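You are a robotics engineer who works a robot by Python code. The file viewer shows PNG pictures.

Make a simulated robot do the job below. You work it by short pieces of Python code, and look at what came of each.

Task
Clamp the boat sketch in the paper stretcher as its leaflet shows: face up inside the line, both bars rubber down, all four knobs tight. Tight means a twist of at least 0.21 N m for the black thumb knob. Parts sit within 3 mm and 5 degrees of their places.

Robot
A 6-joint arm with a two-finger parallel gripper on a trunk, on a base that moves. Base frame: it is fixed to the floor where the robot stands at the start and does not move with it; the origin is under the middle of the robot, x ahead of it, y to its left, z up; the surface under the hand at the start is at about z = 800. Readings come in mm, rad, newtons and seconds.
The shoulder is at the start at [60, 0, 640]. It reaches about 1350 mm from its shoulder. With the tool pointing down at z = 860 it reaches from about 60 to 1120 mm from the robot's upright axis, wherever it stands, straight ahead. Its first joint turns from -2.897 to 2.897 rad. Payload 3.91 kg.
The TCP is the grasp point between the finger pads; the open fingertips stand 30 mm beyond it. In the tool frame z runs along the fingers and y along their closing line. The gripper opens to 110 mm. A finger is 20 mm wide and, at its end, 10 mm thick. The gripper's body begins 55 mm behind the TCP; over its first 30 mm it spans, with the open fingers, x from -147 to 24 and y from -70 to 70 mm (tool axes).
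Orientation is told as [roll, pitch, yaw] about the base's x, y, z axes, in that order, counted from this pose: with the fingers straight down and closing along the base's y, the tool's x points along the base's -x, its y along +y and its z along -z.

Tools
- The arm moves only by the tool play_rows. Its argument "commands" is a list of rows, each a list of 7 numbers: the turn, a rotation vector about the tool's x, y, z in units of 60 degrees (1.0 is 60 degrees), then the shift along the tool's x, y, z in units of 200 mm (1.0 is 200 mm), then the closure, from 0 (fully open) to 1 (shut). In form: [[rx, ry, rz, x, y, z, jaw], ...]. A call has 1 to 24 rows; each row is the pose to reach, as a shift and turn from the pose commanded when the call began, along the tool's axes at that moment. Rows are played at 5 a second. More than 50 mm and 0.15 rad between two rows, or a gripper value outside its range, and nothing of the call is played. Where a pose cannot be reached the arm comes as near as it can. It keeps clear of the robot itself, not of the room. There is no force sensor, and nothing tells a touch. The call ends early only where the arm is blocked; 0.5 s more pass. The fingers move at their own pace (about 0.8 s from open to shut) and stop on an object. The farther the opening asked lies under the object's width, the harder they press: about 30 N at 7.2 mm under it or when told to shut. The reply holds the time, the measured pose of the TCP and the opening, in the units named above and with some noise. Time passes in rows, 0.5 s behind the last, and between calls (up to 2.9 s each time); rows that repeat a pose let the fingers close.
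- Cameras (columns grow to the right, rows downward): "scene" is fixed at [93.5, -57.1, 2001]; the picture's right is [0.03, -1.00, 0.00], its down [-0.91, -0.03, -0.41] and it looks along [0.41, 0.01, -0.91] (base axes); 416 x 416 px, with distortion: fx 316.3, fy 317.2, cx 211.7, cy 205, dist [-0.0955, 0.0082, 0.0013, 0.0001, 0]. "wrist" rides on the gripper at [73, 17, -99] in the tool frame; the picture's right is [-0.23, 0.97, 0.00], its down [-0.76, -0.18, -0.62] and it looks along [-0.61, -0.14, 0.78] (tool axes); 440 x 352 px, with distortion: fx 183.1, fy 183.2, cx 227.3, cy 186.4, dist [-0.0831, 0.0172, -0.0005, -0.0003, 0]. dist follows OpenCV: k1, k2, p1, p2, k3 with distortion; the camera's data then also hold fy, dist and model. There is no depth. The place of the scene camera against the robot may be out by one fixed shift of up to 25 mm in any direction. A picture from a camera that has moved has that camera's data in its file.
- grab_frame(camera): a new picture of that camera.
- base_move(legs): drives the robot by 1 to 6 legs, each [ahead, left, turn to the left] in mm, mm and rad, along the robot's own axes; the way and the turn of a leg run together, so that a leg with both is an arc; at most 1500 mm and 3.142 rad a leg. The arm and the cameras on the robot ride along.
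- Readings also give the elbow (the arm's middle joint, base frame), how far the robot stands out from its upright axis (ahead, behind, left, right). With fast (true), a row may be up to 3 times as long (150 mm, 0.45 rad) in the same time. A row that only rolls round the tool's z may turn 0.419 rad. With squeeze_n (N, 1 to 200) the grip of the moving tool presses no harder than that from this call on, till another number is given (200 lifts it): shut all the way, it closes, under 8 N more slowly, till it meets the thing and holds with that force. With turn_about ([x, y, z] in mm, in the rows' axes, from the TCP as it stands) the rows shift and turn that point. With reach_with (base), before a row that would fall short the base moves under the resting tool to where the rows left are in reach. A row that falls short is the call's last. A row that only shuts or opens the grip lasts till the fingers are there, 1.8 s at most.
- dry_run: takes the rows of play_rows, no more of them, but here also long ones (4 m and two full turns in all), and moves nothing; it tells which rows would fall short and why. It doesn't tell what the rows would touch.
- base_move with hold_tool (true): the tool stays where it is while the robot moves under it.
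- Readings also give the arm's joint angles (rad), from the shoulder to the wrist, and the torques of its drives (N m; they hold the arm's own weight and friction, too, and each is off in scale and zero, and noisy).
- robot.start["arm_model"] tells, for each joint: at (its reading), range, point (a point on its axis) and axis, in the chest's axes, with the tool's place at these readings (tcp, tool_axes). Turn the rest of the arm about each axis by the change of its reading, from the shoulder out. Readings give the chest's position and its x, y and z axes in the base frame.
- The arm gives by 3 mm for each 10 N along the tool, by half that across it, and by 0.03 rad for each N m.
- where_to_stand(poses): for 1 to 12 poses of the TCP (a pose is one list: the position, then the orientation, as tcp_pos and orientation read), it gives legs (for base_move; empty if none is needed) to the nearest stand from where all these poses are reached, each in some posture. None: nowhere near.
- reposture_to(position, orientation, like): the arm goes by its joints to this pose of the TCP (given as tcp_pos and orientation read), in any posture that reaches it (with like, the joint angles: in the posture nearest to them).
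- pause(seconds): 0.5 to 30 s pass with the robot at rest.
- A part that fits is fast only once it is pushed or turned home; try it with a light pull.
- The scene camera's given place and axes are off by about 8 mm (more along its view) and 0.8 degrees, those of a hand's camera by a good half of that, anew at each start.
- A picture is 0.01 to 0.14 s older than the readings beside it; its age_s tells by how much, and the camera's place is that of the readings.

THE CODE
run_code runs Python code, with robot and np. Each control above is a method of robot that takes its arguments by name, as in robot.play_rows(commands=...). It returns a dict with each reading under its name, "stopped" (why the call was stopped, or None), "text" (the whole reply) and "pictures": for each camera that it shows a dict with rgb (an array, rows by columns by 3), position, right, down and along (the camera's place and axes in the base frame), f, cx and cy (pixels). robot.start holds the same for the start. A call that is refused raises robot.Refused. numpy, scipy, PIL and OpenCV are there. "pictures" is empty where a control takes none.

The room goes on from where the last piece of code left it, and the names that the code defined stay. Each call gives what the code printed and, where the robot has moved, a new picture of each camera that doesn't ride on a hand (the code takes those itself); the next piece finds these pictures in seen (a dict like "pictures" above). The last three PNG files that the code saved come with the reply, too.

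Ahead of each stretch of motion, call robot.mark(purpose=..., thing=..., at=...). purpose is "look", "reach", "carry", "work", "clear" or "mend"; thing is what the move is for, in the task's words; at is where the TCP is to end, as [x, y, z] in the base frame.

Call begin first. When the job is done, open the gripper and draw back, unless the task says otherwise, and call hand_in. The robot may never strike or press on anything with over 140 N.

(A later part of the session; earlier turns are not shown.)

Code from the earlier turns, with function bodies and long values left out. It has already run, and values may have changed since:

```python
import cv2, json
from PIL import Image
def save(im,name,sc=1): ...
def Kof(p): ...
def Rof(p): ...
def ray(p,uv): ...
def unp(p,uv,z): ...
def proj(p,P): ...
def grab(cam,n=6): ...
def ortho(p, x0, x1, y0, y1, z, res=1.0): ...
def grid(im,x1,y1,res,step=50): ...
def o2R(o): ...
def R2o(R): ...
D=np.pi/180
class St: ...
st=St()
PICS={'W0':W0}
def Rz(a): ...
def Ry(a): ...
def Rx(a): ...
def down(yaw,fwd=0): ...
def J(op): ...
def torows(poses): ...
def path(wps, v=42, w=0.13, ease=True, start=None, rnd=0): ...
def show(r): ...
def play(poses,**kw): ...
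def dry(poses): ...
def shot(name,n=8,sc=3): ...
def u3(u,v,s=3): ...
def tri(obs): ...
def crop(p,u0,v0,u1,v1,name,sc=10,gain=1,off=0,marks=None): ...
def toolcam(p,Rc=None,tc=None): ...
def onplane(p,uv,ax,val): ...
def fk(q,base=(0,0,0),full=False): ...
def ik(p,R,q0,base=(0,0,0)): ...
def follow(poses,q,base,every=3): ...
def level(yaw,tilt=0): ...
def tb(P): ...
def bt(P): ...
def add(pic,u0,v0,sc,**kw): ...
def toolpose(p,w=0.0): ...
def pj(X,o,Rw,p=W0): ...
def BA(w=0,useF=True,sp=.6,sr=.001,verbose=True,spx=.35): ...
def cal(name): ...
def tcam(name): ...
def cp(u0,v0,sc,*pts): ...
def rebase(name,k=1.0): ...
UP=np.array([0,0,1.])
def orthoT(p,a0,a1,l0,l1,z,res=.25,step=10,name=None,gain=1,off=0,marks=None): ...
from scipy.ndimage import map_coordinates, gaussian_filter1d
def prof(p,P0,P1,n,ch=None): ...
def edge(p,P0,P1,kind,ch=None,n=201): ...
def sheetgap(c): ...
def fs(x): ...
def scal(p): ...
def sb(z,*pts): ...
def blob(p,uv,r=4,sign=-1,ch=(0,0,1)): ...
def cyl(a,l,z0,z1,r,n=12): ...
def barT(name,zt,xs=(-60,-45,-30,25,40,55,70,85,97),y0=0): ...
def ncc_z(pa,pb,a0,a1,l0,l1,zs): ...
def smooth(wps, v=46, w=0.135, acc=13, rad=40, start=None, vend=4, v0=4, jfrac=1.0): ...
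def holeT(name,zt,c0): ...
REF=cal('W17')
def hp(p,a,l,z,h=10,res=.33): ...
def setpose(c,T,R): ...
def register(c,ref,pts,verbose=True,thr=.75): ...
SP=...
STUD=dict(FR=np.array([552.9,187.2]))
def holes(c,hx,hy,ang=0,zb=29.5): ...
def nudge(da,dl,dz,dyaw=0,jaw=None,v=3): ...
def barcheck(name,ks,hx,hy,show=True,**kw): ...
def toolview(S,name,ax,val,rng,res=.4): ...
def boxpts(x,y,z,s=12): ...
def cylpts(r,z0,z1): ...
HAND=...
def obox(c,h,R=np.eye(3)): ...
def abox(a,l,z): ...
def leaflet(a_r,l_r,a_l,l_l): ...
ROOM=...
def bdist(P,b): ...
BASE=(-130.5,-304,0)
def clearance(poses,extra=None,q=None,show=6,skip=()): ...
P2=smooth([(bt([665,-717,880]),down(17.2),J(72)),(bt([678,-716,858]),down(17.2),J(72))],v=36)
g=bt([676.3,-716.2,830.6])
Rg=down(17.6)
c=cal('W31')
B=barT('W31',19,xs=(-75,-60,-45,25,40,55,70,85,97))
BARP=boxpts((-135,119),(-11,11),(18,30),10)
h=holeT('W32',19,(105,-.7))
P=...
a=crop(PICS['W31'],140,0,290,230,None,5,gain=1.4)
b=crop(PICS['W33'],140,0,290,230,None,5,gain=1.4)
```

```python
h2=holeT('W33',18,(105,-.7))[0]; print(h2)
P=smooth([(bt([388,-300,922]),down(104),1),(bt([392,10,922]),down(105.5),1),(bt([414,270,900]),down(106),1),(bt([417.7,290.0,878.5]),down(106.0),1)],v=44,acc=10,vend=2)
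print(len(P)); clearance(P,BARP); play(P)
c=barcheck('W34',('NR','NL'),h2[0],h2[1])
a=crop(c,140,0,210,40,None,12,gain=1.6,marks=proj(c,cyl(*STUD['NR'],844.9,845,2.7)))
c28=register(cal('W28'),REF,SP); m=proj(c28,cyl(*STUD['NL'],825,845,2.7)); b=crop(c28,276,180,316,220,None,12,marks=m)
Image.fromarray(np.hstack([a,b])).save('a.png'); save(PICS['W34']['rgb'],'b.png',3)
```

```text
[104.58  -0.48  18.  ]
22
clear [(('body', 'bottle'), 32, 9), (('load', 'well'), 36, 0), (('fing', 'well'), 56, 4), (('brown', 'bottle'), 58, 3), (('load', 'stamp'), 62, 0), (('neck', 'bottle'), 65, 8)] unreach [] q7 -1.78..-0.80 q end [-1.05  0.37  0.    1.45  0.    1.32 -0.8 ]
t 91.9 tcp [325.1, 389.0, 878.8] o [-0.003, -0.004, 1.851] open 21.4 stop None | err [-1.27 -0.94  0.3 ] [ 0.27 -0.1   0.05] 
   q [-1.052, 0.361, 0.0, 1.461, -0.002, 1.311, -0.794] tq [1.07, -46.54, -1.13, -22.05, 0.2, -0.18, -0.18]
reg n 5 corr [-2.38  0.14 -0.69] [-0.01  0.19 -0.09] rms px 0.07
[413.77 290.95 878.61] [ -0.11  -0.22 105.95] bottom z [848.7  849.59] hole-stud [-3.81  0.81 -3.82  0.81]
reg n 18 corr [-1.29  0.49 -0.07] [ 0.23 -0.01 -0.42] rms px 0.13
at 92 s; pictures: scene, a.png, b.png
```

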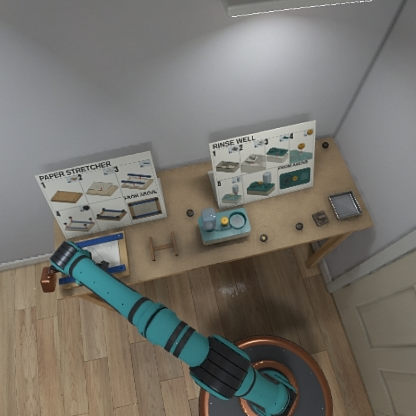

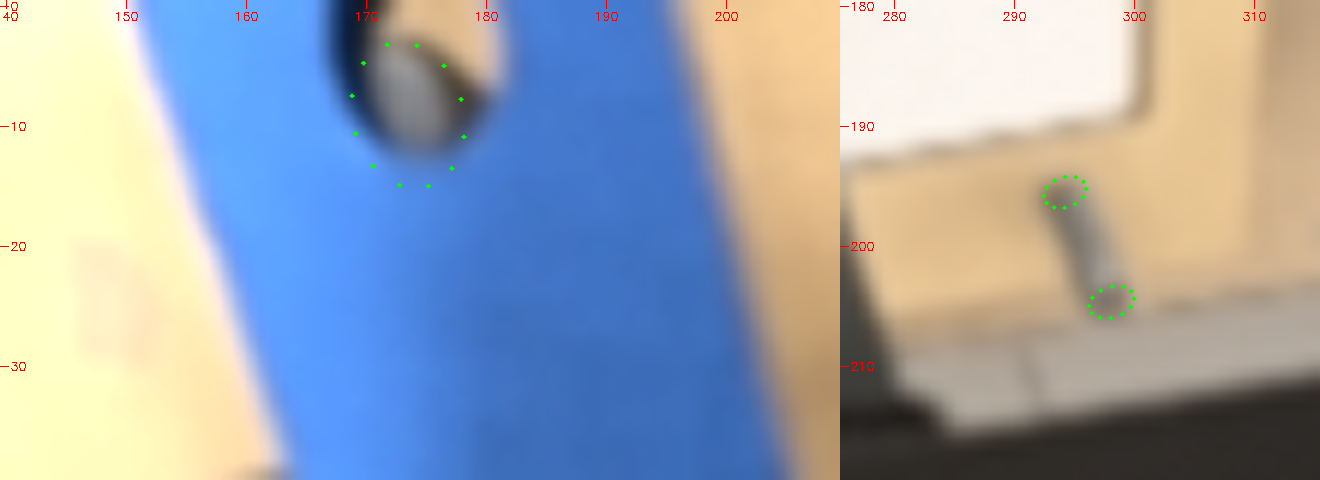

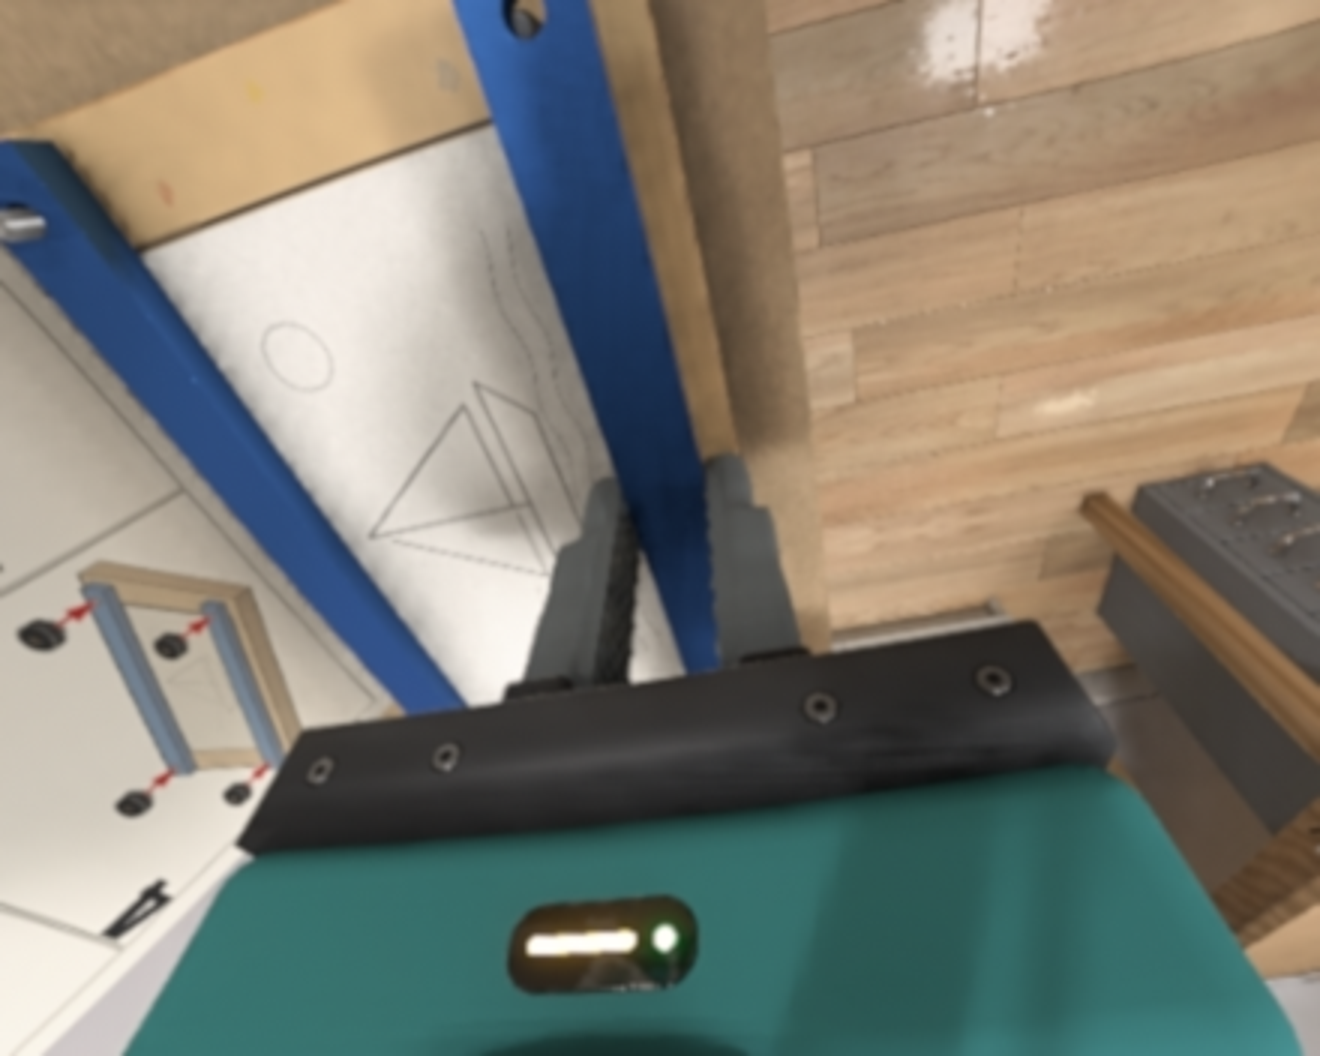

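```python
def reg2(c,ref=None,pts=None,pre=None):
    ref=REF if ref is None else ref; pts=SP if pts is None else pts
    if pre is not None: c=setpose(c,c['T']+bt(pre),c['RT'])
    c=register(c,ref,pts,verbose=False,thr=.65); return register(c,ref,pts,thr=.7)
def barcheck(name,ks,hx,hy,new=True):
    if new: shot(name,sc=0)
    c0=cal(name); c=reg2(c0,pre=[-1.5,.3,-.3]); H=holes(c,hx,hy)
    print(tb(c['T']),'shift',tb(c['T']-c0['T']),R2o(c['RT'])/D,'bottom z',H[:,2],'hole-stud',(H[:,:2]-[STUD[k] for k in ks]).ravel())
    return c,H[:,:2]-[STUD[k] for k in ks]
c,e=barcheck('W34',('NR','NL'),h2[0],h2[1],new=False)
ls=np.arange(180,285,10.); ee=np.array([edge(c,[392,l,825],[401,l,825],'up',(1,0,0))[0] for l in ls]); print('near edge',np.polyfit(ls-200,ee,1)*[1/D,1])
As=np.arange(445,535,10.); ee=np.array([edge(c,[a,193,825],[a,200,825],'dark')[1] for a in As]); print('right line',np.polyfit(As-560,ee,1)*[1/D,1])
print(tb(unp(c,[(173.6,8.3)],845)))
nudge(-e[:,0].mean(),-e[:,1].mean(),-2.5,0,v=4)
c,e=barcheck('W35',('NR','NL'),h2[0],h2[1])
crop(c,140,0,210,40,'a.png',16,gain=1.6,marks=proj(c,cyl(*STUD['NR'],844.9,845,2.7)));
```

```text
reg n 15 corr [-0.07 -0.09  0.15] [0.5  0.21 0.42] rms px 0.07
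[413.87 291.01 878.41] shift [-2.28  0.2  -0.89] [ -0.07  -0.27 105.94] bottom z [848.42 849.49] hole-stud [-3.76  0.9  -3.71  0.9 ]
near edge [ -0.49 394.61]
right line [  0.77 198.12]
[[419.09 185.49 845.  ]]
t 92.8 tcp [327.5, 389.9, 874.4] o [-0.003, -0.004, 1.851] open 21.4 stop None | err [-2.71 -0.16 -1.6 ] [ 0.27 -0.1   0.05] 
   q [-1.049, 0.365, 0.0, 1.459, -0.002, 1.309, -0.798] tq [1.64, -45.16, -0.81, -21.86, 0.09, -0.36, -0.28]
reg n 14 corr [-0.04  0.03  0.12] [ 0.4  -0.03 -0.75] rms px 0.09
[417.3  289.95 875.99] shift [-2.71 -0.3   0.3 ] [ -0.14  -0.18 105.83] bottom z [846.17 846.87] hole-stud [-0.49 -0.22 -0.03 -0.21]
at 93 s; pictures: scene, a.png
```

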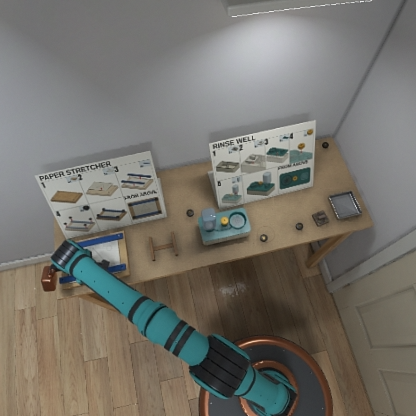

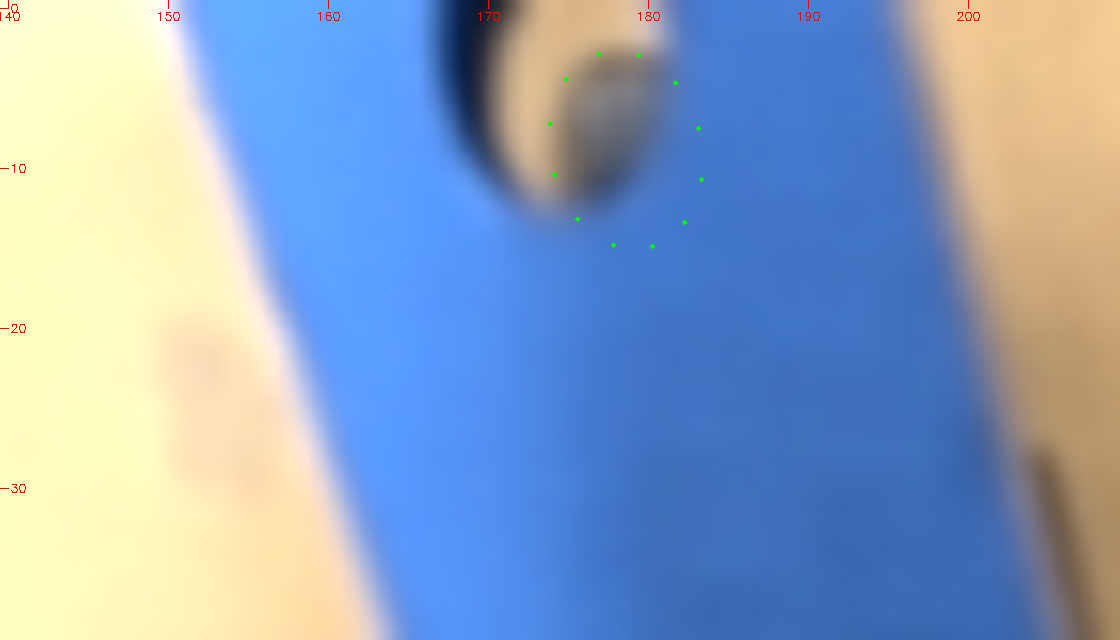

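```python
nudge(.15,.1,-6,0,v=2)
c,e=barcheck('W36',('NR','NL'),h2[0],h2[1])
print(holeT('W36',18,(105,-.7)))
a=crop(PICS['W35'],140,0,290,230,None,5,gain=1.2);b=crop(PICS['W36'],140,0,290,230,None,5,gain=1.2); Image.fromarray(np.hstack([a,b])).save('a.png')
```

```text
t 94.1 tcp [328.8, 390.1, 869.3] o [-0.001, -0.002, 1.851] open 21.4 stop None | err [-1.53 -0.1  -0.7 ] [ 0.13 -0.02  0.05] 
   q [-1.047, 0.368, 0.0, 1.466, 0.0, 1.3, -0.799] tq [2.0, -45.72, -0.73, -21.95, -0.17, -0.69, -0.39]
reg n 14 corr [ 0.05  0.03 -0.04] [ 0.42 -0.09 -0.15] rms px 0.05
[418.48 290.07 869.95] shift [-1.66  0.32  0.07] [ -0.05  -0.22 105.88] bottom z [840.05 840.91] hole-stud [ 0.73 -0.07  1.   -0.07]
(array([104.76,  -0.51,  18.  ]), 28, np.float64(0.04510366820422678))
at 94 s; pictures: scene, a.png
```

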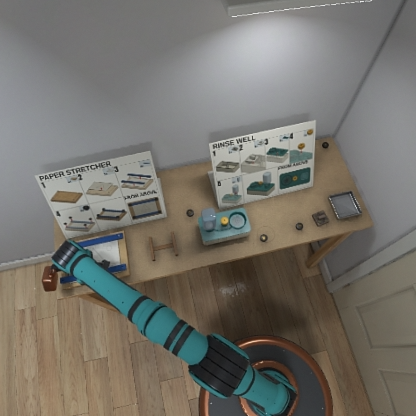

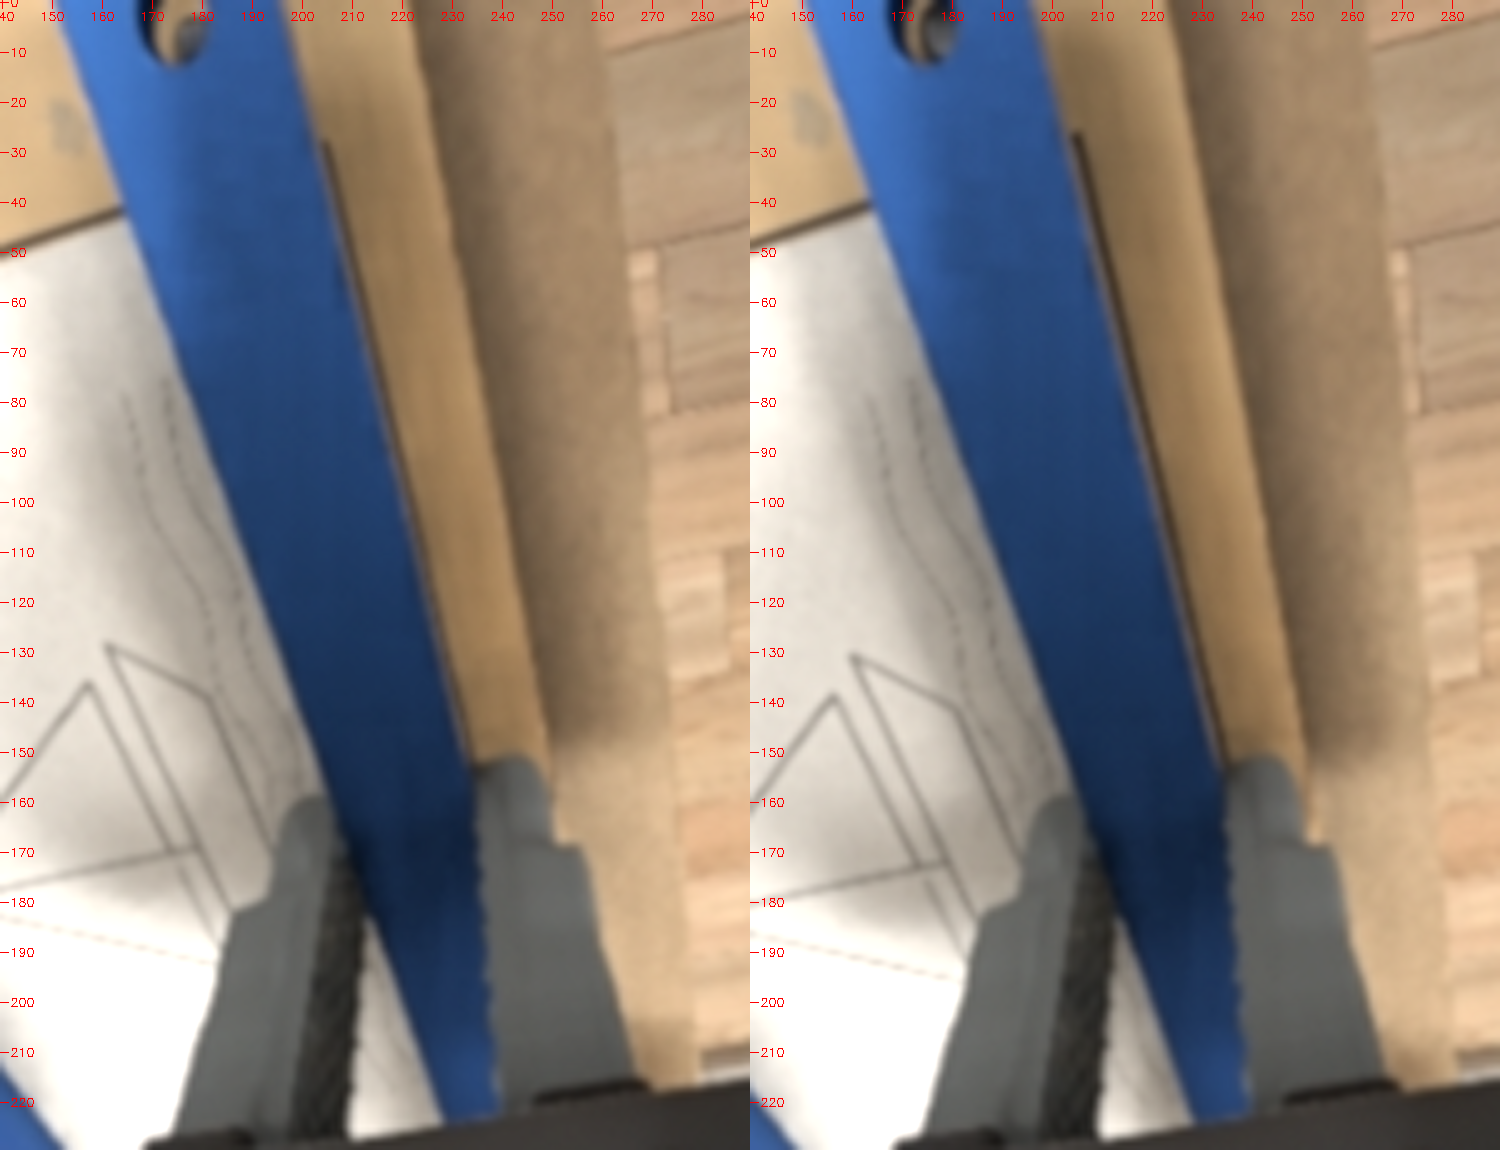

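```python
p0=st.p+bt([-.8,0,-13.0])
play(path([(st.p+bt([-.8,0,-3]),st.R,1),(p0,st.R,1)],v=4)+[(p0,st.R,J(32))])
c,e=barcheck('W37',('NR','NL'),h2[0],h2[1])
robot.mark(purpose='clear',thing='second bar',at=list(bt([455,270,930])))
play(smooth([(st.p+UP*25,st.R,J(32)),(bt([455,270,930]),st.R,J(44))],v=36)); shot('W38'); c=reg2(cal('W38'),pre=[-1.5,.3,-.3])
orthoT(c,380,600,150,450,835.5,.2,20,'b.png');
```

```text
t 95.5 tcp [329.8, 390.9, 857.5] o [-0.003, -0.002, 1.851] open 32.6 stop None | err [0.24 0.91 0.5 ] [ 0.16 -0.13  0.05] 
   q [-1.047, 0.372, 0.0, 1.484, -0.002, 1.279, -0.798] tq [0.35, -44.85, -0.75, -20.12, 0.14, -0.22, -0.22]
reg n 15 corr [-0.02 -0.04  0.09] [0.54 0.13 0.15] rms px 0.07
[418.32 289.78 857.15] shift [-1.82 -0.03  0.19] [ -0.04  -0.1  105.89] bottom z [827.47 827.85] hole-stud [ 0.59 -0.42  0.84 -0.42]
t 97.3 tcp [367.1, 381.1, 929.2] o [0.002, -0.003, 1.846] open 43.8 stop None | err [-0.53  0.61 -0.8 ] [ 0.13  0.16 -0.23] 
   q [-1.0, 0.375, 0.0, 1.344, 0.002, 1.417, -0.845] tq [0.28, -45.81, -1.33, -19.31, 0.15, -0.18, -0.18]
reg n 22 corr [-0.06 -0.12  0.13] [ 0.43 -0.14  0.61] rms px 0.12
at 97 s; pictures: scene, W38.png, b.png
```

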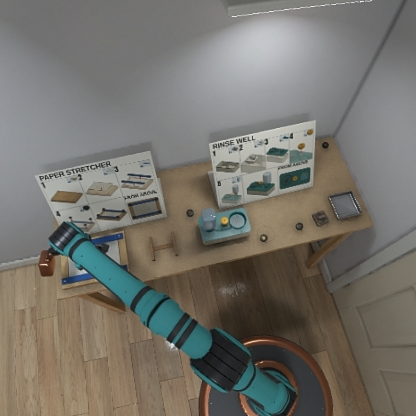

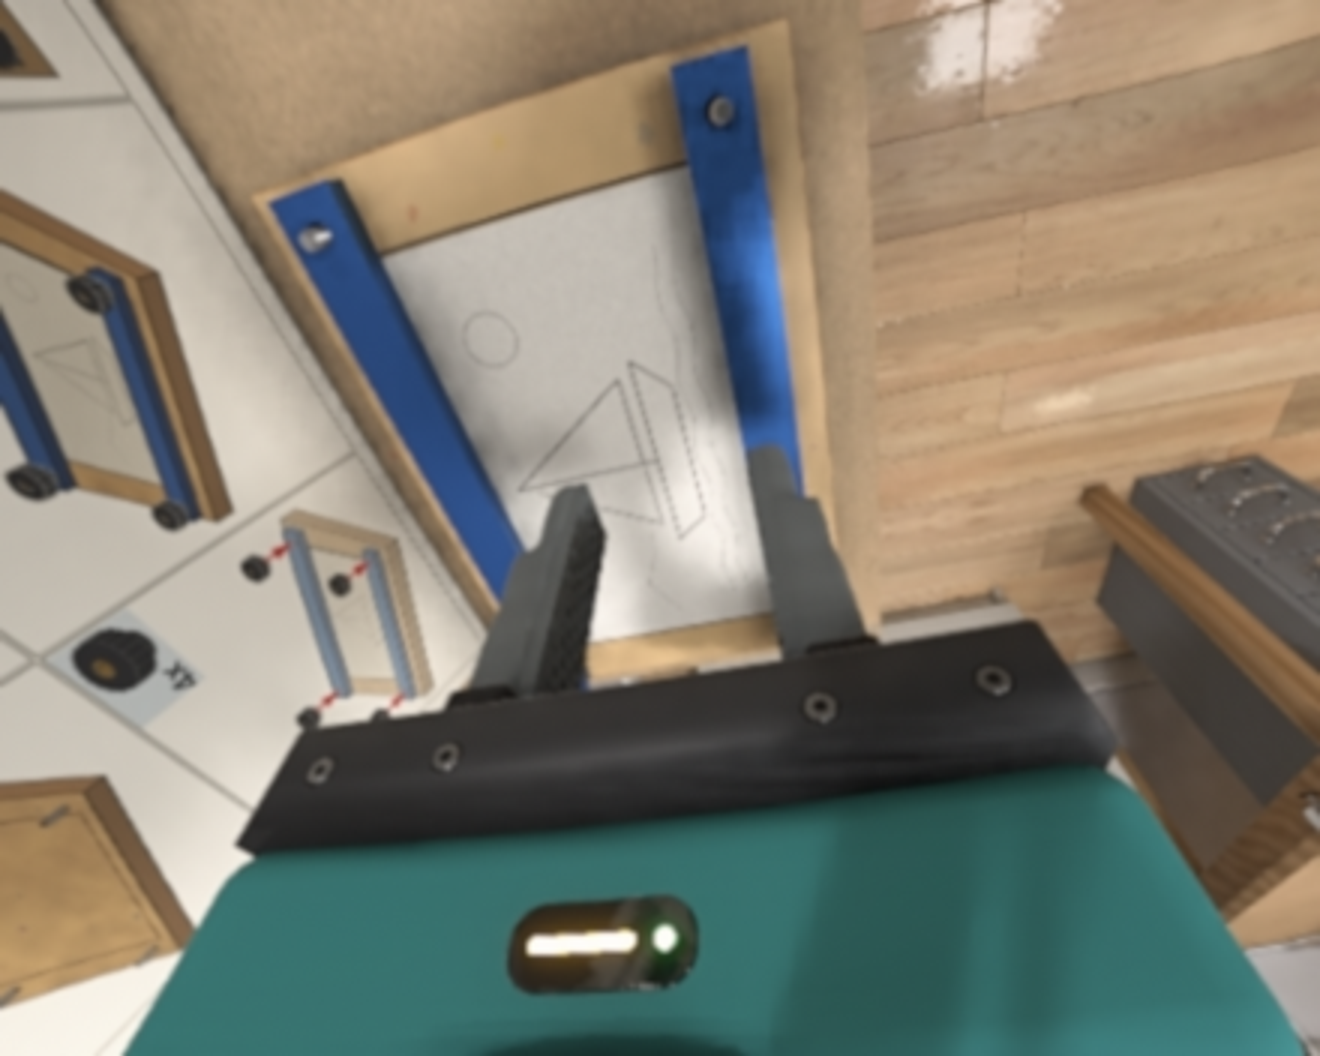

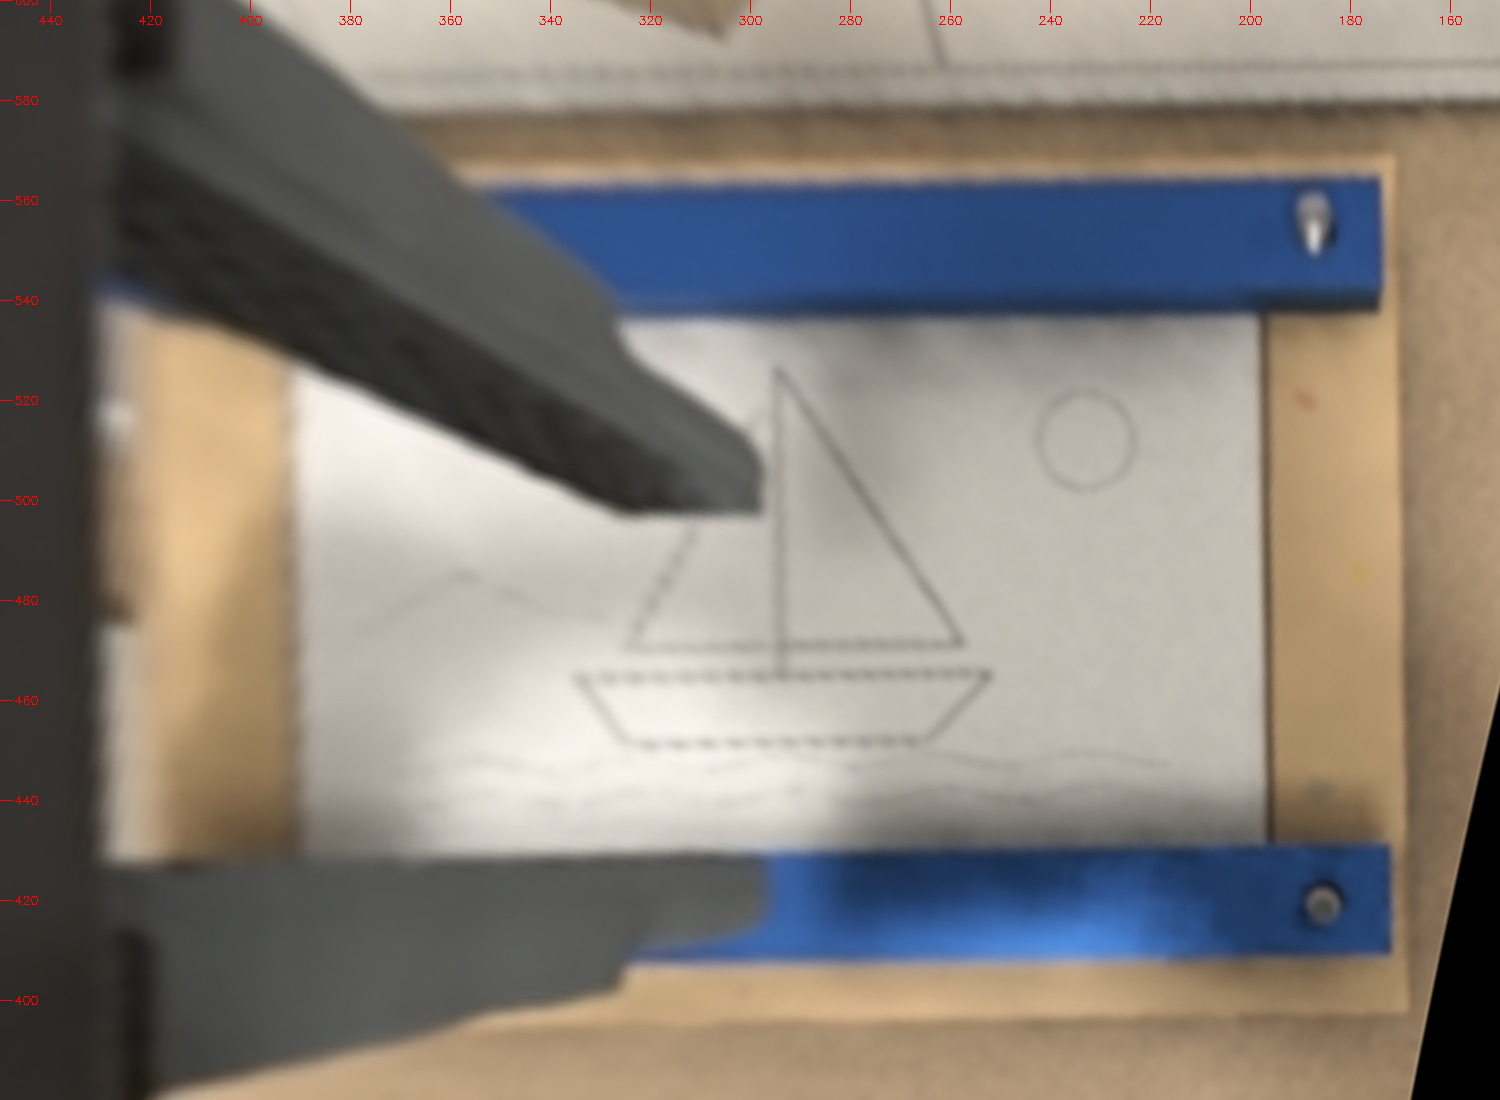

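```python
def quick(p,R,op=44,skip=()):
    o=op/2; parts=dict(HAND); parts['fing']=np.vstack([boxpts((-10,10),sorted((s*o,s*(o+14))),(-55,30),10) for s in(1,-1)])
    best=(1e9,)
    for k,v in list(parts.items())+[('wrist',np.array([[0,0,-205.]]))]:
        P=tb(p+v@R.T)
        for n,b in ROOM.items():
            d=bdist(P,b).min()-(62 if k=='wrist' else 0)
            if d<best[0]: best=(round(float(d)),k,n)
    return best
KN={1:(597,-104),2:(427.5,-368),3:(442.6,-523),4:(791,-773)}
for k in(1,2,4):
    print('knob',k,[(y,)+quick(bt([*KN[k],834]),down(y)) for y in range(-180,180,15) if quick(bt([*KN[k],834]),down(y))[0]>(5 if k<4 else -15)])
for k in STUD:
    q,_=ik(bt([*STUD[k],870]),down(106),st.last['joint angles'],BASE)
    print(k,'q1',q[0]/D,'yaw range',-2.98/D-q[0]/D,2.98/D-q[0]/D,[(y,quick(bt([*STUD[k],868]),down(y),40)[0]) for y in range(-120,240,10) if quick(bt([*STUD[k],868]),down(y),40)[0]<40])
# knob shape from the side views
c5=cal('W5'); c6=cal('W6')
def atd(c,uv,P):
    d=ray(c,uv); o=c['position']; n=np.r_[(P-o)[:2],0]; n/=np.linalg.norm(n); return tb(o+d*(((P-o)@n)/(d@n))[:,None])
P=bt([597,-104,810]); print(atd(c5,cp(120,0,7,(640,158),(689,147),(686,110),(712,104)),P),atd(c6,cp(150,0,6,(356,92),(400,78),(399,42),(420,35)),P))
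c33=cal('W33'); print(tb(tri([(c33,blob(c33,(162.4,79.3),4,-1,(1,1,0))),(cal('W15'),blob(cal('W15'),(311.5,138.8),4,-1,(1,1,0))),(cal('W29'),blob(cal('W29'),u3(1299,64),7,-1,(1,1,0))),(cal('W16'),blob(cal('W16'),(327.5,156.5),5,-1,(1,1,0)))])[0]))
crop(c33,140,55,190,105,'a.png',16,gain=1.3);
```

```text
knob 1 [(-180, 6, 'brown', 'bottle'), (-90, 7, 'brown', 'bottle'), (-15, 7, 'body', 'bottle'), (0, 18, 'fing', 'well'), (15, 23, 'wrist', 'bottle'), (30, 11, 'cam', 'bottle'), (105, 9, 'body', 'bottle'), (120, 7, 'body', 'bottle'), (135, 8, 'body', 'bottle'), (150, 6, 'body', 'bottle')]
knob 2 [(-180, 15, 'fing', 'well'), (-165, 17, 'fing', 'well'), (-150, 23, 'body', 'well'), (-135, 28, 'body', 'well'), (-120, 32, 'body', 'well'), (-105, 34, 'body', 'well'), (-90, 33, 'body', 'well'), (-75, 29, 'body', 'well'), (-60, 21, 'body', 'well'), (-45, 19, 'body', 'well'), (-30, 15, 'fing', 'well'), (-15, 16, 'fing', 'well'), (0, 15, 'fing', 'well'), (15, 17, 'brown', 'well'), (30, 17, 'brown', 'well'), (45, 8, 'brown', 'yel'), (105, 17, 'brown', 'well'), (120, 19, 'body', 'well'), (135, 19, 'body', 'well'), (150, 15, 'fing', 'well'), (165, 16, 'fing', 'well')]
knob 4 []
FR q1 -48.49893843488587 yaw range -122.24248451409946 219.2403613838712 [(-120, 27), (-110, 25), (-100, 24), (-90, 23), (-80, 24), (-70, 24), (-60, 15), (-50, -3), (-40, -2), (-30, -3), (-20, -2), (-10, -3), (0, -3), (10, -3), (20, -3), (30, -3), (40, -3), (50, -3), (60, -3), (70, 3), (80, 21), (90, 23), (100, 24), (110, 24), (120, 23), (130, 23), (140, 25), (150, 27), (160, 30), (170, 33), (180, 37), (190, 33), (200, 31), (210, 28), (220, 28), (230, 30)]
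FL q1 -59.702522797139224 yaw range -111.03890015184611 230.44394574612454 [(-120, 28), (-110, 26), (-100, 24), (-90, 24), (-80, 25), (-70, 25), (-60, 16), (-50, -2), (-40, -3), (-30, -3), (-20, -3), (-10, -3), (0, -3), (10, -2), (20, -3), (30, 6), (40, 24), (50, 31), (60, 28), (70, 26), (80, 24), (90, 24), (100, 25), (110, 25), (120, 24), (130, 25), (140, 28), (150, 33), (160, 38), (180, 37), (190, 34), (200, 32), (210, 29), (220, 31), (230, 31)]
NR q1 -54.14028020308119 yaw range -116.60114274590414 224.8817031520665 []
NL q1 -65.66870154236022 yaw range -105.0727214066251 236.41012449134556 []
[[598.19 -90.83 818.65]
 [598.24 -90.33 807.48]
 [597.66 -96.75 806.54]
 [597.68 -96.52 800.7 ]] [[598.69 -89.78 817.98]
 [598.68 -89.91 807.38]
 [597.94 -96.1  805.96]
 [597.93 -96.21 801.01]]
[ 442.64 -522.89  819.32]
at 97 s; pictures: a.png
```

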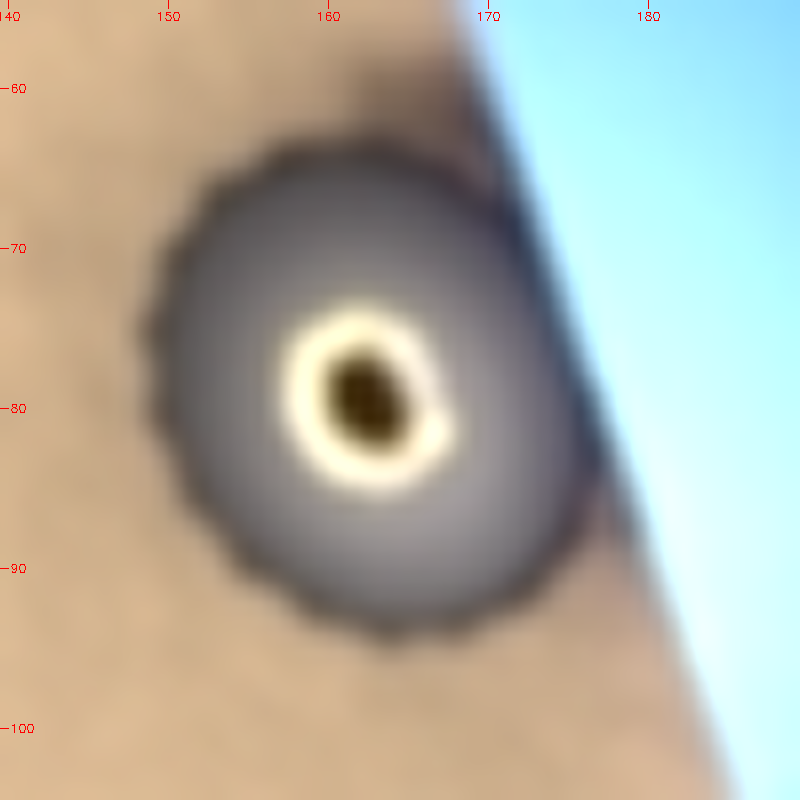

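```python
P=smooth([(bt([440,60,925]),down(50),J(46)),(bt([500,-75,910]),down(17),J(46)),(bt([585,-98,885]),down(14),J(46)),(bt([597,-104,860]),down(14),J(46))],v=46,acc=14,rad=30)
print(len(P)); q=clearance(P); clearance(path([(bt([597,-104,834]),down(14),J(46))],start=P[-1]),q=q);
```

```text
18
clear [(('body', 'bottle'), -10, 14), (('fing', 'well'), 8, 14), (('fing', 'bottle'), 10, 14), (('neck', 'bottle'), 17, 14), (('brown', 'ps0'), 22, 13), (('cam', 'bottle'), 37, 17)] unreach [] q7 -0.83..0.26 q end [-0.49  0.32  0.    1.56  0.    1.26  0.24]
clear [(('body', 'well'), 22, 0), (('wrist', 'bottle'), 23, 0), (('fore', 'bottle'), 24, 0), (('fing', 'well'), 26, 0), (('neck', 'bottle'), 31, 0), (('body', 'bottle'), 32, 0)] unreach [] q7 0.24..0.24 q end [-0.49  0.33  0.    1.6   0.    1.22  0.24]
at 97 s; pictures: none, as the robot has not moved
```

```python
best=[]
for l1 in(-30,-45,-60):
  for y1 in(10,0,-10):
    for l2 in(-65,-80):
      for z in(915,940):
        W=[(bt([440,50,930]),down(45),J(46)),(bt([520,l1,z]),down(y1),J(46)),(bt([597,l2,z-15]),down(y1*.5+4),J(46)),(bt([598,-103,860]),down(12),J(46))]
        P=smooth(W,v=40,acc=14,rad=20); m=min(quick(p,R,46) for p,R,j in P[7:]); best.append((m,l1,y1,l2,z,W))
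best.sort(key=lambda x:-x[0][0])
for b in best[:5]: print(b[:5])
WK1=best[0][5]; P=smooth(WK1,v=46,acc=14,rad=20); print(len(P)); clearance(P);
```

```text
((24, 'body', 'bottle'), -45, -10, -65, 915)
((23, 'fing', 'well'), -30, -10, -65, 940)
((23, 'fing', 'well'), -45, -10, -65, 940)
((22, 'brown', 'ps0'), -45, 0, -65, 940)
((21, 'brown', 'ps0'), -30, -10, -65, 915)
22
clear [(('fing', 'well'), 23, 19), (('body', 'bottle'), 24, 18), (('brown', 'ps0'), 28, 15), (('neck', 'bottle'), 33, 21), (('fing', 'ps0'), 37, 18), (('body', 'ps0'), 40, 18)] unreach [] q7 -0.83..0.75 q end [-0.49  0.32  0.    1.56  0.    1.26  0.28]
at 97 s; pictures: none, as the robot has not moved
```

```python
robot.mark(purpose='reach',thing='first knob',at=list(bt([597,-104,834])))
play(P); shot('W39'); c=cal('W39'); print(tb(c['T']),R2o(c['RT'])/D)
ZK=819.0
def brass(c,uv0=None,P0=None,r=None):
    # centre of the brass ring: ellipse fit to its outer rim in an overhead view of the knob's top
    P0=np.array(P0,float); im=(c['rgb']/255.)**2.2; g=(im[...,0]-im[...,2])/(im.sum(2)+.03)+0
    n=c['RT'][:,2]*-1 if r is None else r; e1=np.cross(n,[0,1,0]); e1/=np.linalg.norm(e1); e2=np.cross(n,e1)
    U,V=np.meshgrid(np.arange(-14,14.01,.2),np.arange(-14,14.01,.2)); uv=pj(P0+np.outer(U.ravel(),e1)+np.outer(V.ravel(),e2),c['position'],Rof(c),c)
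    G=map_coordinates(im[...,0]-im[...,2],[uv[:,1],uv[:,0]],order=3).reshape(U.shape).astype(np.float32)
    u,v=np.meshgrid(np.arange(-8,8.01,.2),np.arange(-8,8.01,.2)); rr=np.hypot(u,v); Tm=cv2.GaussianBlur(((rr>2.9)&(rr<5.1)).astype(np.float32),(0,0),3)
    m=cv2.matchTemplate(G,Tm,cv2.TM_CCOEFF_NORMED); i,j=np.unravel_index(m.argmax(),m.shape)
    return P0+(j*.2-6)*e1+(i*.2-6)*e2,m.max()
K,sc_=brass(c,P0=bt([597,-104,ZK])); print(tb(K),sc_)
orthoT(c,565,630,-140,-70,ZK,.08,10,'b.png',gain=1.6,marks=[tb(K)]);
```

```text
t 102.2 tcp [604.2, 59.6, 860.2] o [0.001, 0.001, 0.209] open 45.7 stop None | err [0.22 1.15 0.2 ] [ 0.04  0.07 -0.03] 
   q [-0.492, 0.314, 0.0, 1.56, 0.002, 1.264, 0.284] tq [1.44, -42.23, -0.89, -20.48, 0.0, -0.39, -0.24]
[ 598.43 -101.06  860.1 ] [ 0.16  0.06 12.  ]
[ 598.21 -104.12  819.  ] 0.8643202
at 102 s; pictures: scene, W39.png, b.png
```

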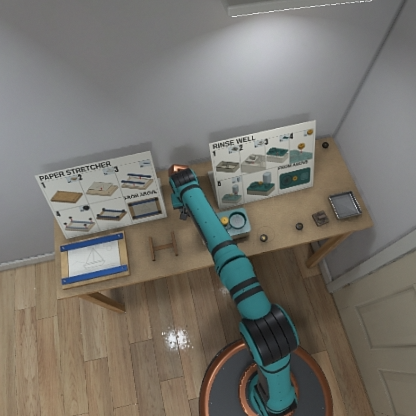

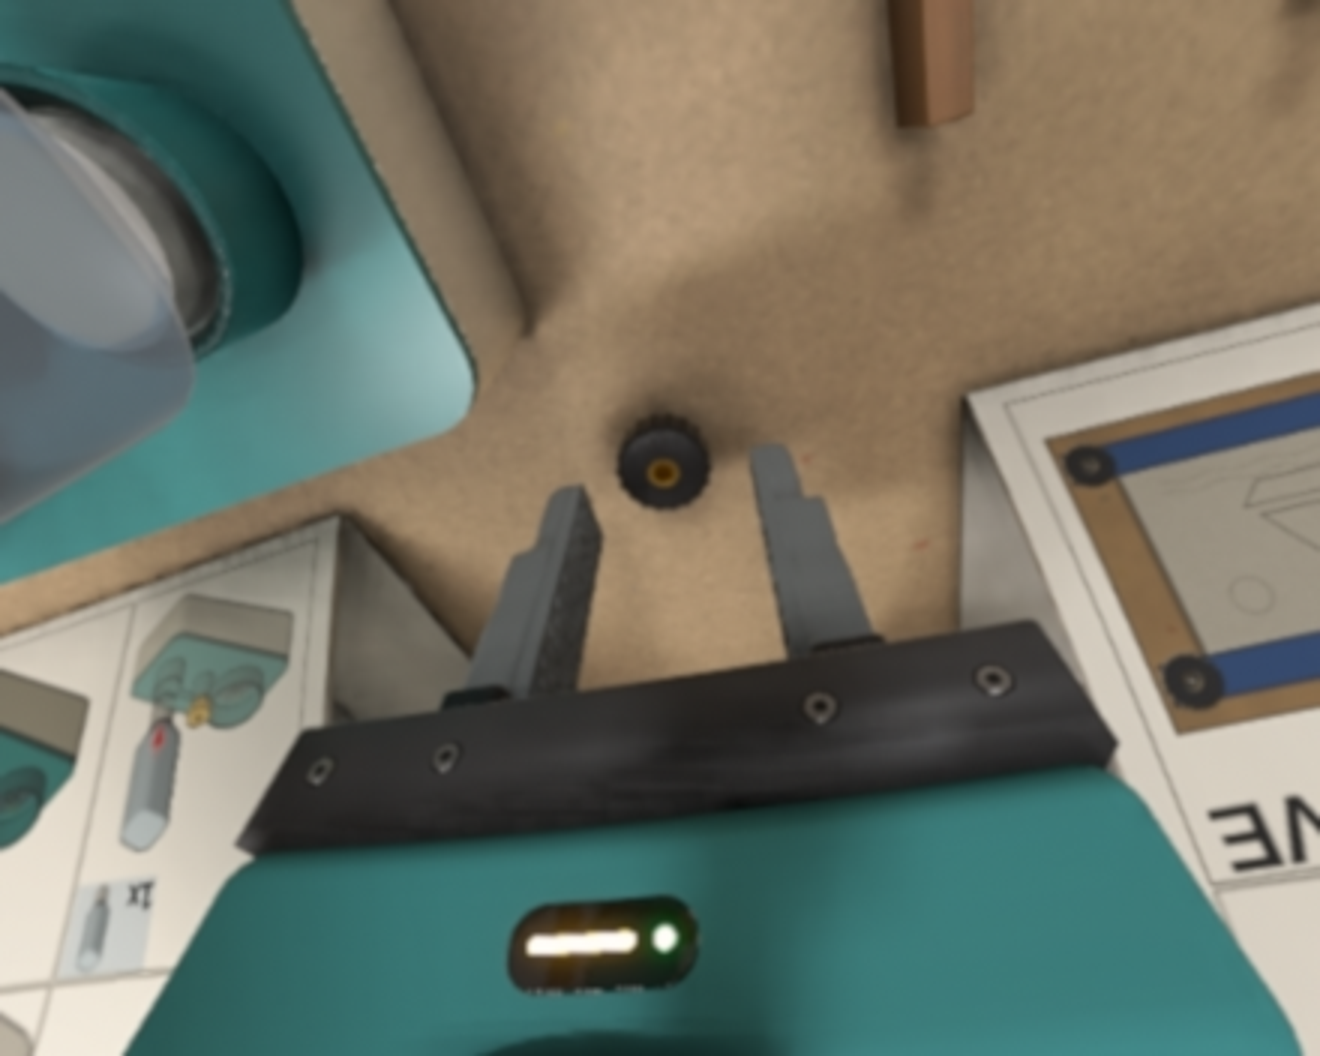

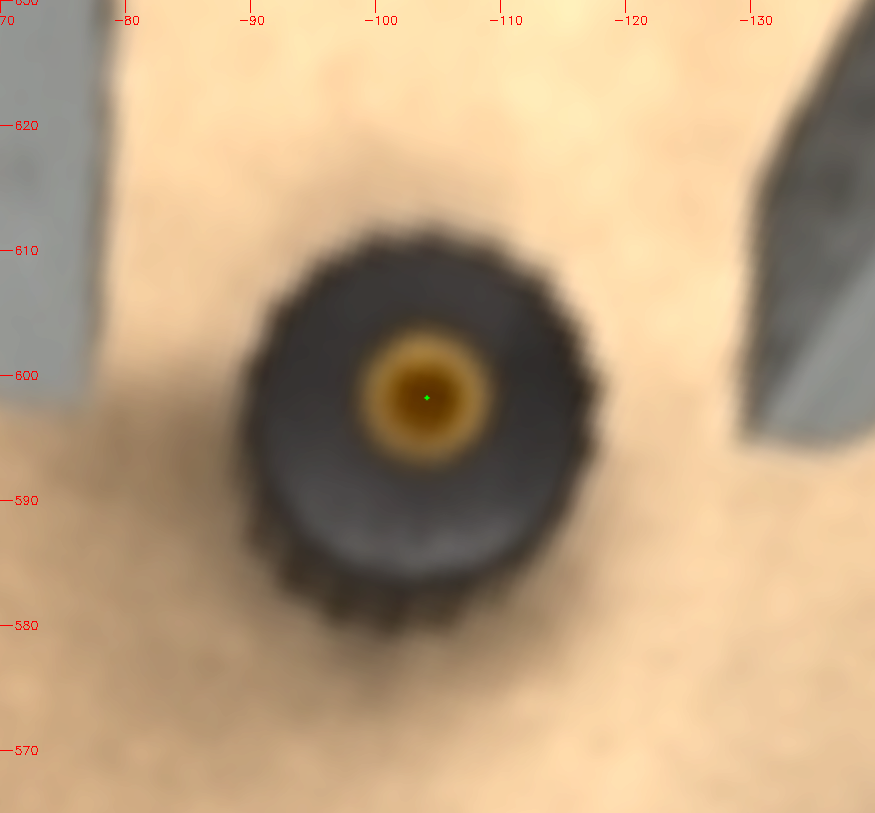

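```python
def knobT(name,zt,x0=(0,0)):
    T=tcam(name); T['RT']=np.eye(3); return brass(T,P0=[x0[0],x0[1],zt])
def gripknob(K,name,z=833.3):
    c=cal(name); off=c['T']-st.p
    g=np.array([K[0],K[1],z])-off*np.array([.8,.8,.5])
    play(path([(g+UP*8,st.R,J(42),16),(g,st.R,J(38),6)])+[(g,st.R,1.0)])
    shot(name+'g',sc=0); c=cal(name+'g'); zt=c['T'][2]-ZK
    k=knobT(name+'g',zt); print('tool',tb(c['T']),R2o(c['RT'])/D,'knob in hand',k)
    crop(c,190,135,260,205,'a.png',14,gain=1.8,marks=proj(tcam(name+'g'),k[0]))
    return k[0]
kh=gripknob(K,'W39')
```

```text
t 103.7 tcp [604.2, 56.2, 833.0] o [-0.001, 0.003, 0.209] open 28.5 stop None | err [-0.36  0.37 -0.25] [-0.09  0.16 -0.03] 
   q [-0.489, 0.325, 0.0, 1.599, 0.002, 1.218, 0.279] tq [0.14, -42.43, -1.01, -20.37, -0.01, -0.16, -0.18]
tool [ 598.03 -105.77  833.46] [ 0.05  0.23 12.04] knob in hand (array([-1.8 , -0.4 , 14.46]), np.float32(0.85386336))
at 104 s; pictures: scene, a.png
```

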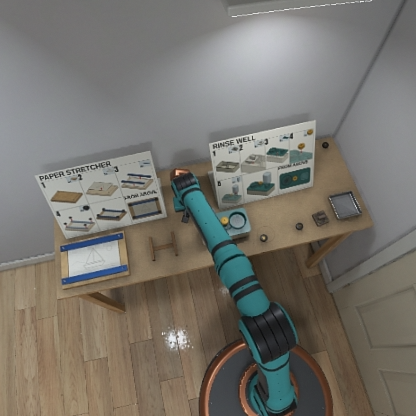

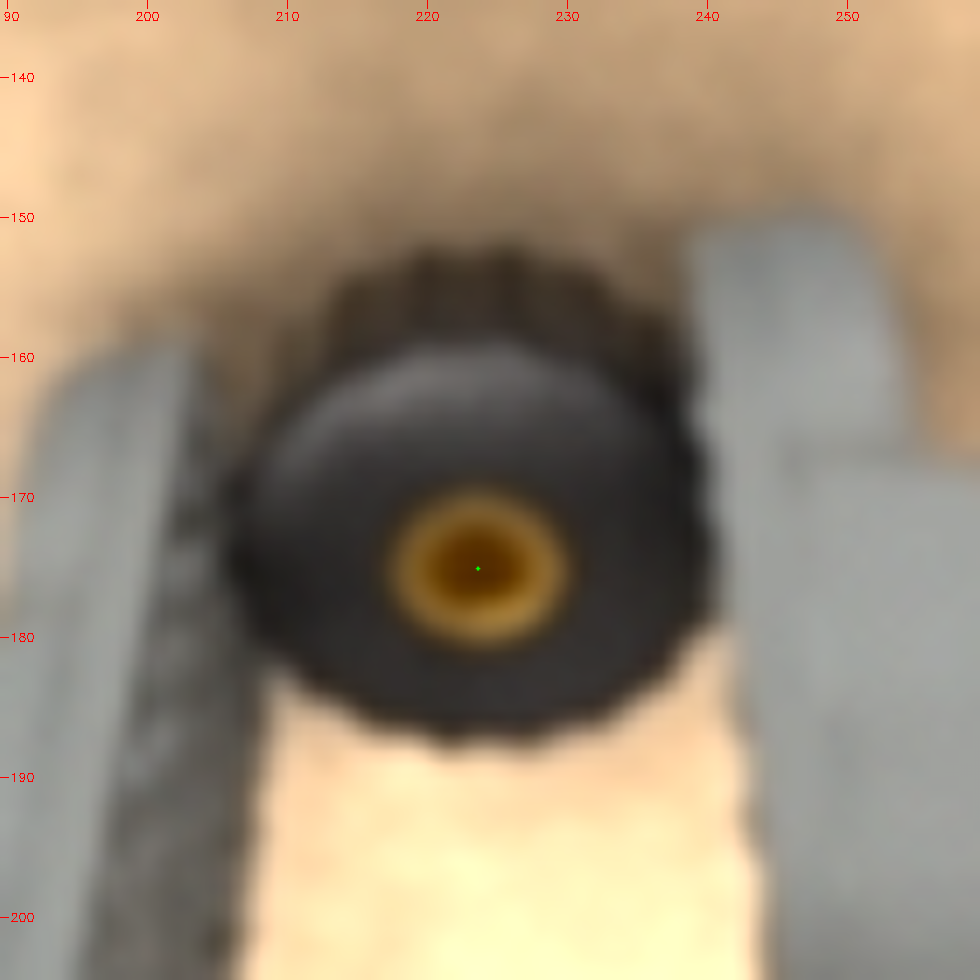

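```python
KNP=boxpts((-14,14),(-14,14),(14,32),10)
robot.mark(purpose='carry',thing='first knob',at=list(bt([421,186,877])))
Pa=smooth([(st.p+UP*25,st.R,1),(bt([597,-65,900]),down(-1),1),(bt([520,-45,915]),down(-10),1),(bt([440,40,925]),down(45),1)],v=46,acc=12,rad=20,vend=14,w=.145)
Rh=down(218); hov=bt([422,185.5,896])-Rh@np.array([kh[0],kh[1],0])
Pb=smooth([(bt([425,150,915]),down(140),1),(hov,Rh,1)],start=Pa[-1],v=46,acc=16,w=.148,v0=14)
print(len(Pa),len(Pb)); clearance(Pa+Pb,KNP)
play(Pa); shot('W40',sc=0); print(knobT('W40',kh[2],kh[:2])); assert st.last['opening']>26
play(Pb); shot('W41'); print(knobT('W41',kh[2],kh[:2]))
c0=cal('W41'); c=reg2(c0,pre=[-1.5,.3,-.3]); print(tb(c['T']),tb(c['T']-c0['T']),R2o(c['RT'])/D)
crop(c,180,115,270,205,'a.png',12,gain=1.5,marks=proj(c,cyl(*STUD['NR'],835.5,845,2.7)));
```

```text
14 23
clear [(('body', 'bottle'), 24, 2), (('brown', 'ps0'), 25, 6), (('load', 'well'), 26, 0), (('wrist', 'bottle'), 28, 0), (('fing', 'well'), 29, 0), (('body', 'well'), 29, 0)] unreach [] q7 -2.86..0.74 q end [-0.94  0.26  0.    1.58  0.    1.3  -2.86]
t 107.0 tcp [414.8, 155.5, 925.4] o [-0.006, 0.0, 0.786] open 28.5 stop None | err [0.95 0.81 0.4 ] [-0.24 -0.24  0.03] 
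   q [-0.759, 0.129, 0.0, 1.688, -0.005, 1.321, -0.023] tq [0.83, -32.09, -0.99, -21.31, 0.14, -0.09, -0.22]
(array([-1.8 , -0.4 , 14.46]), np.float32(0.9099152))
t 112.0 tcp [360.0, 291.1, 896.0] o [0.0, -0.005, -2.479] open 28.5 stop None | err [0.24 0.03 0.  ] [-0.18  0.23 -0.04] 
   q [-0.944, 0.251, 0.0, 1.585, 0.0, 1.307, -2.859] tq [0.54, -39.25, -1.68, -20.75, 0.06, 0.14, -0.38]
(array([-2.  , -0.4 , 14.46]), np.float32(0.9803062))
reg n 16 corr [-0.08  0.01 -0.08] [-0.31 -0.95  0.27] rms px 0.19
[423.73 186.62 895.7 ] [-1.08  0.51  0.42] [   0.06   -0.16 -142.12]
at 112 s; pictures: scene, W41.png, a.png
```

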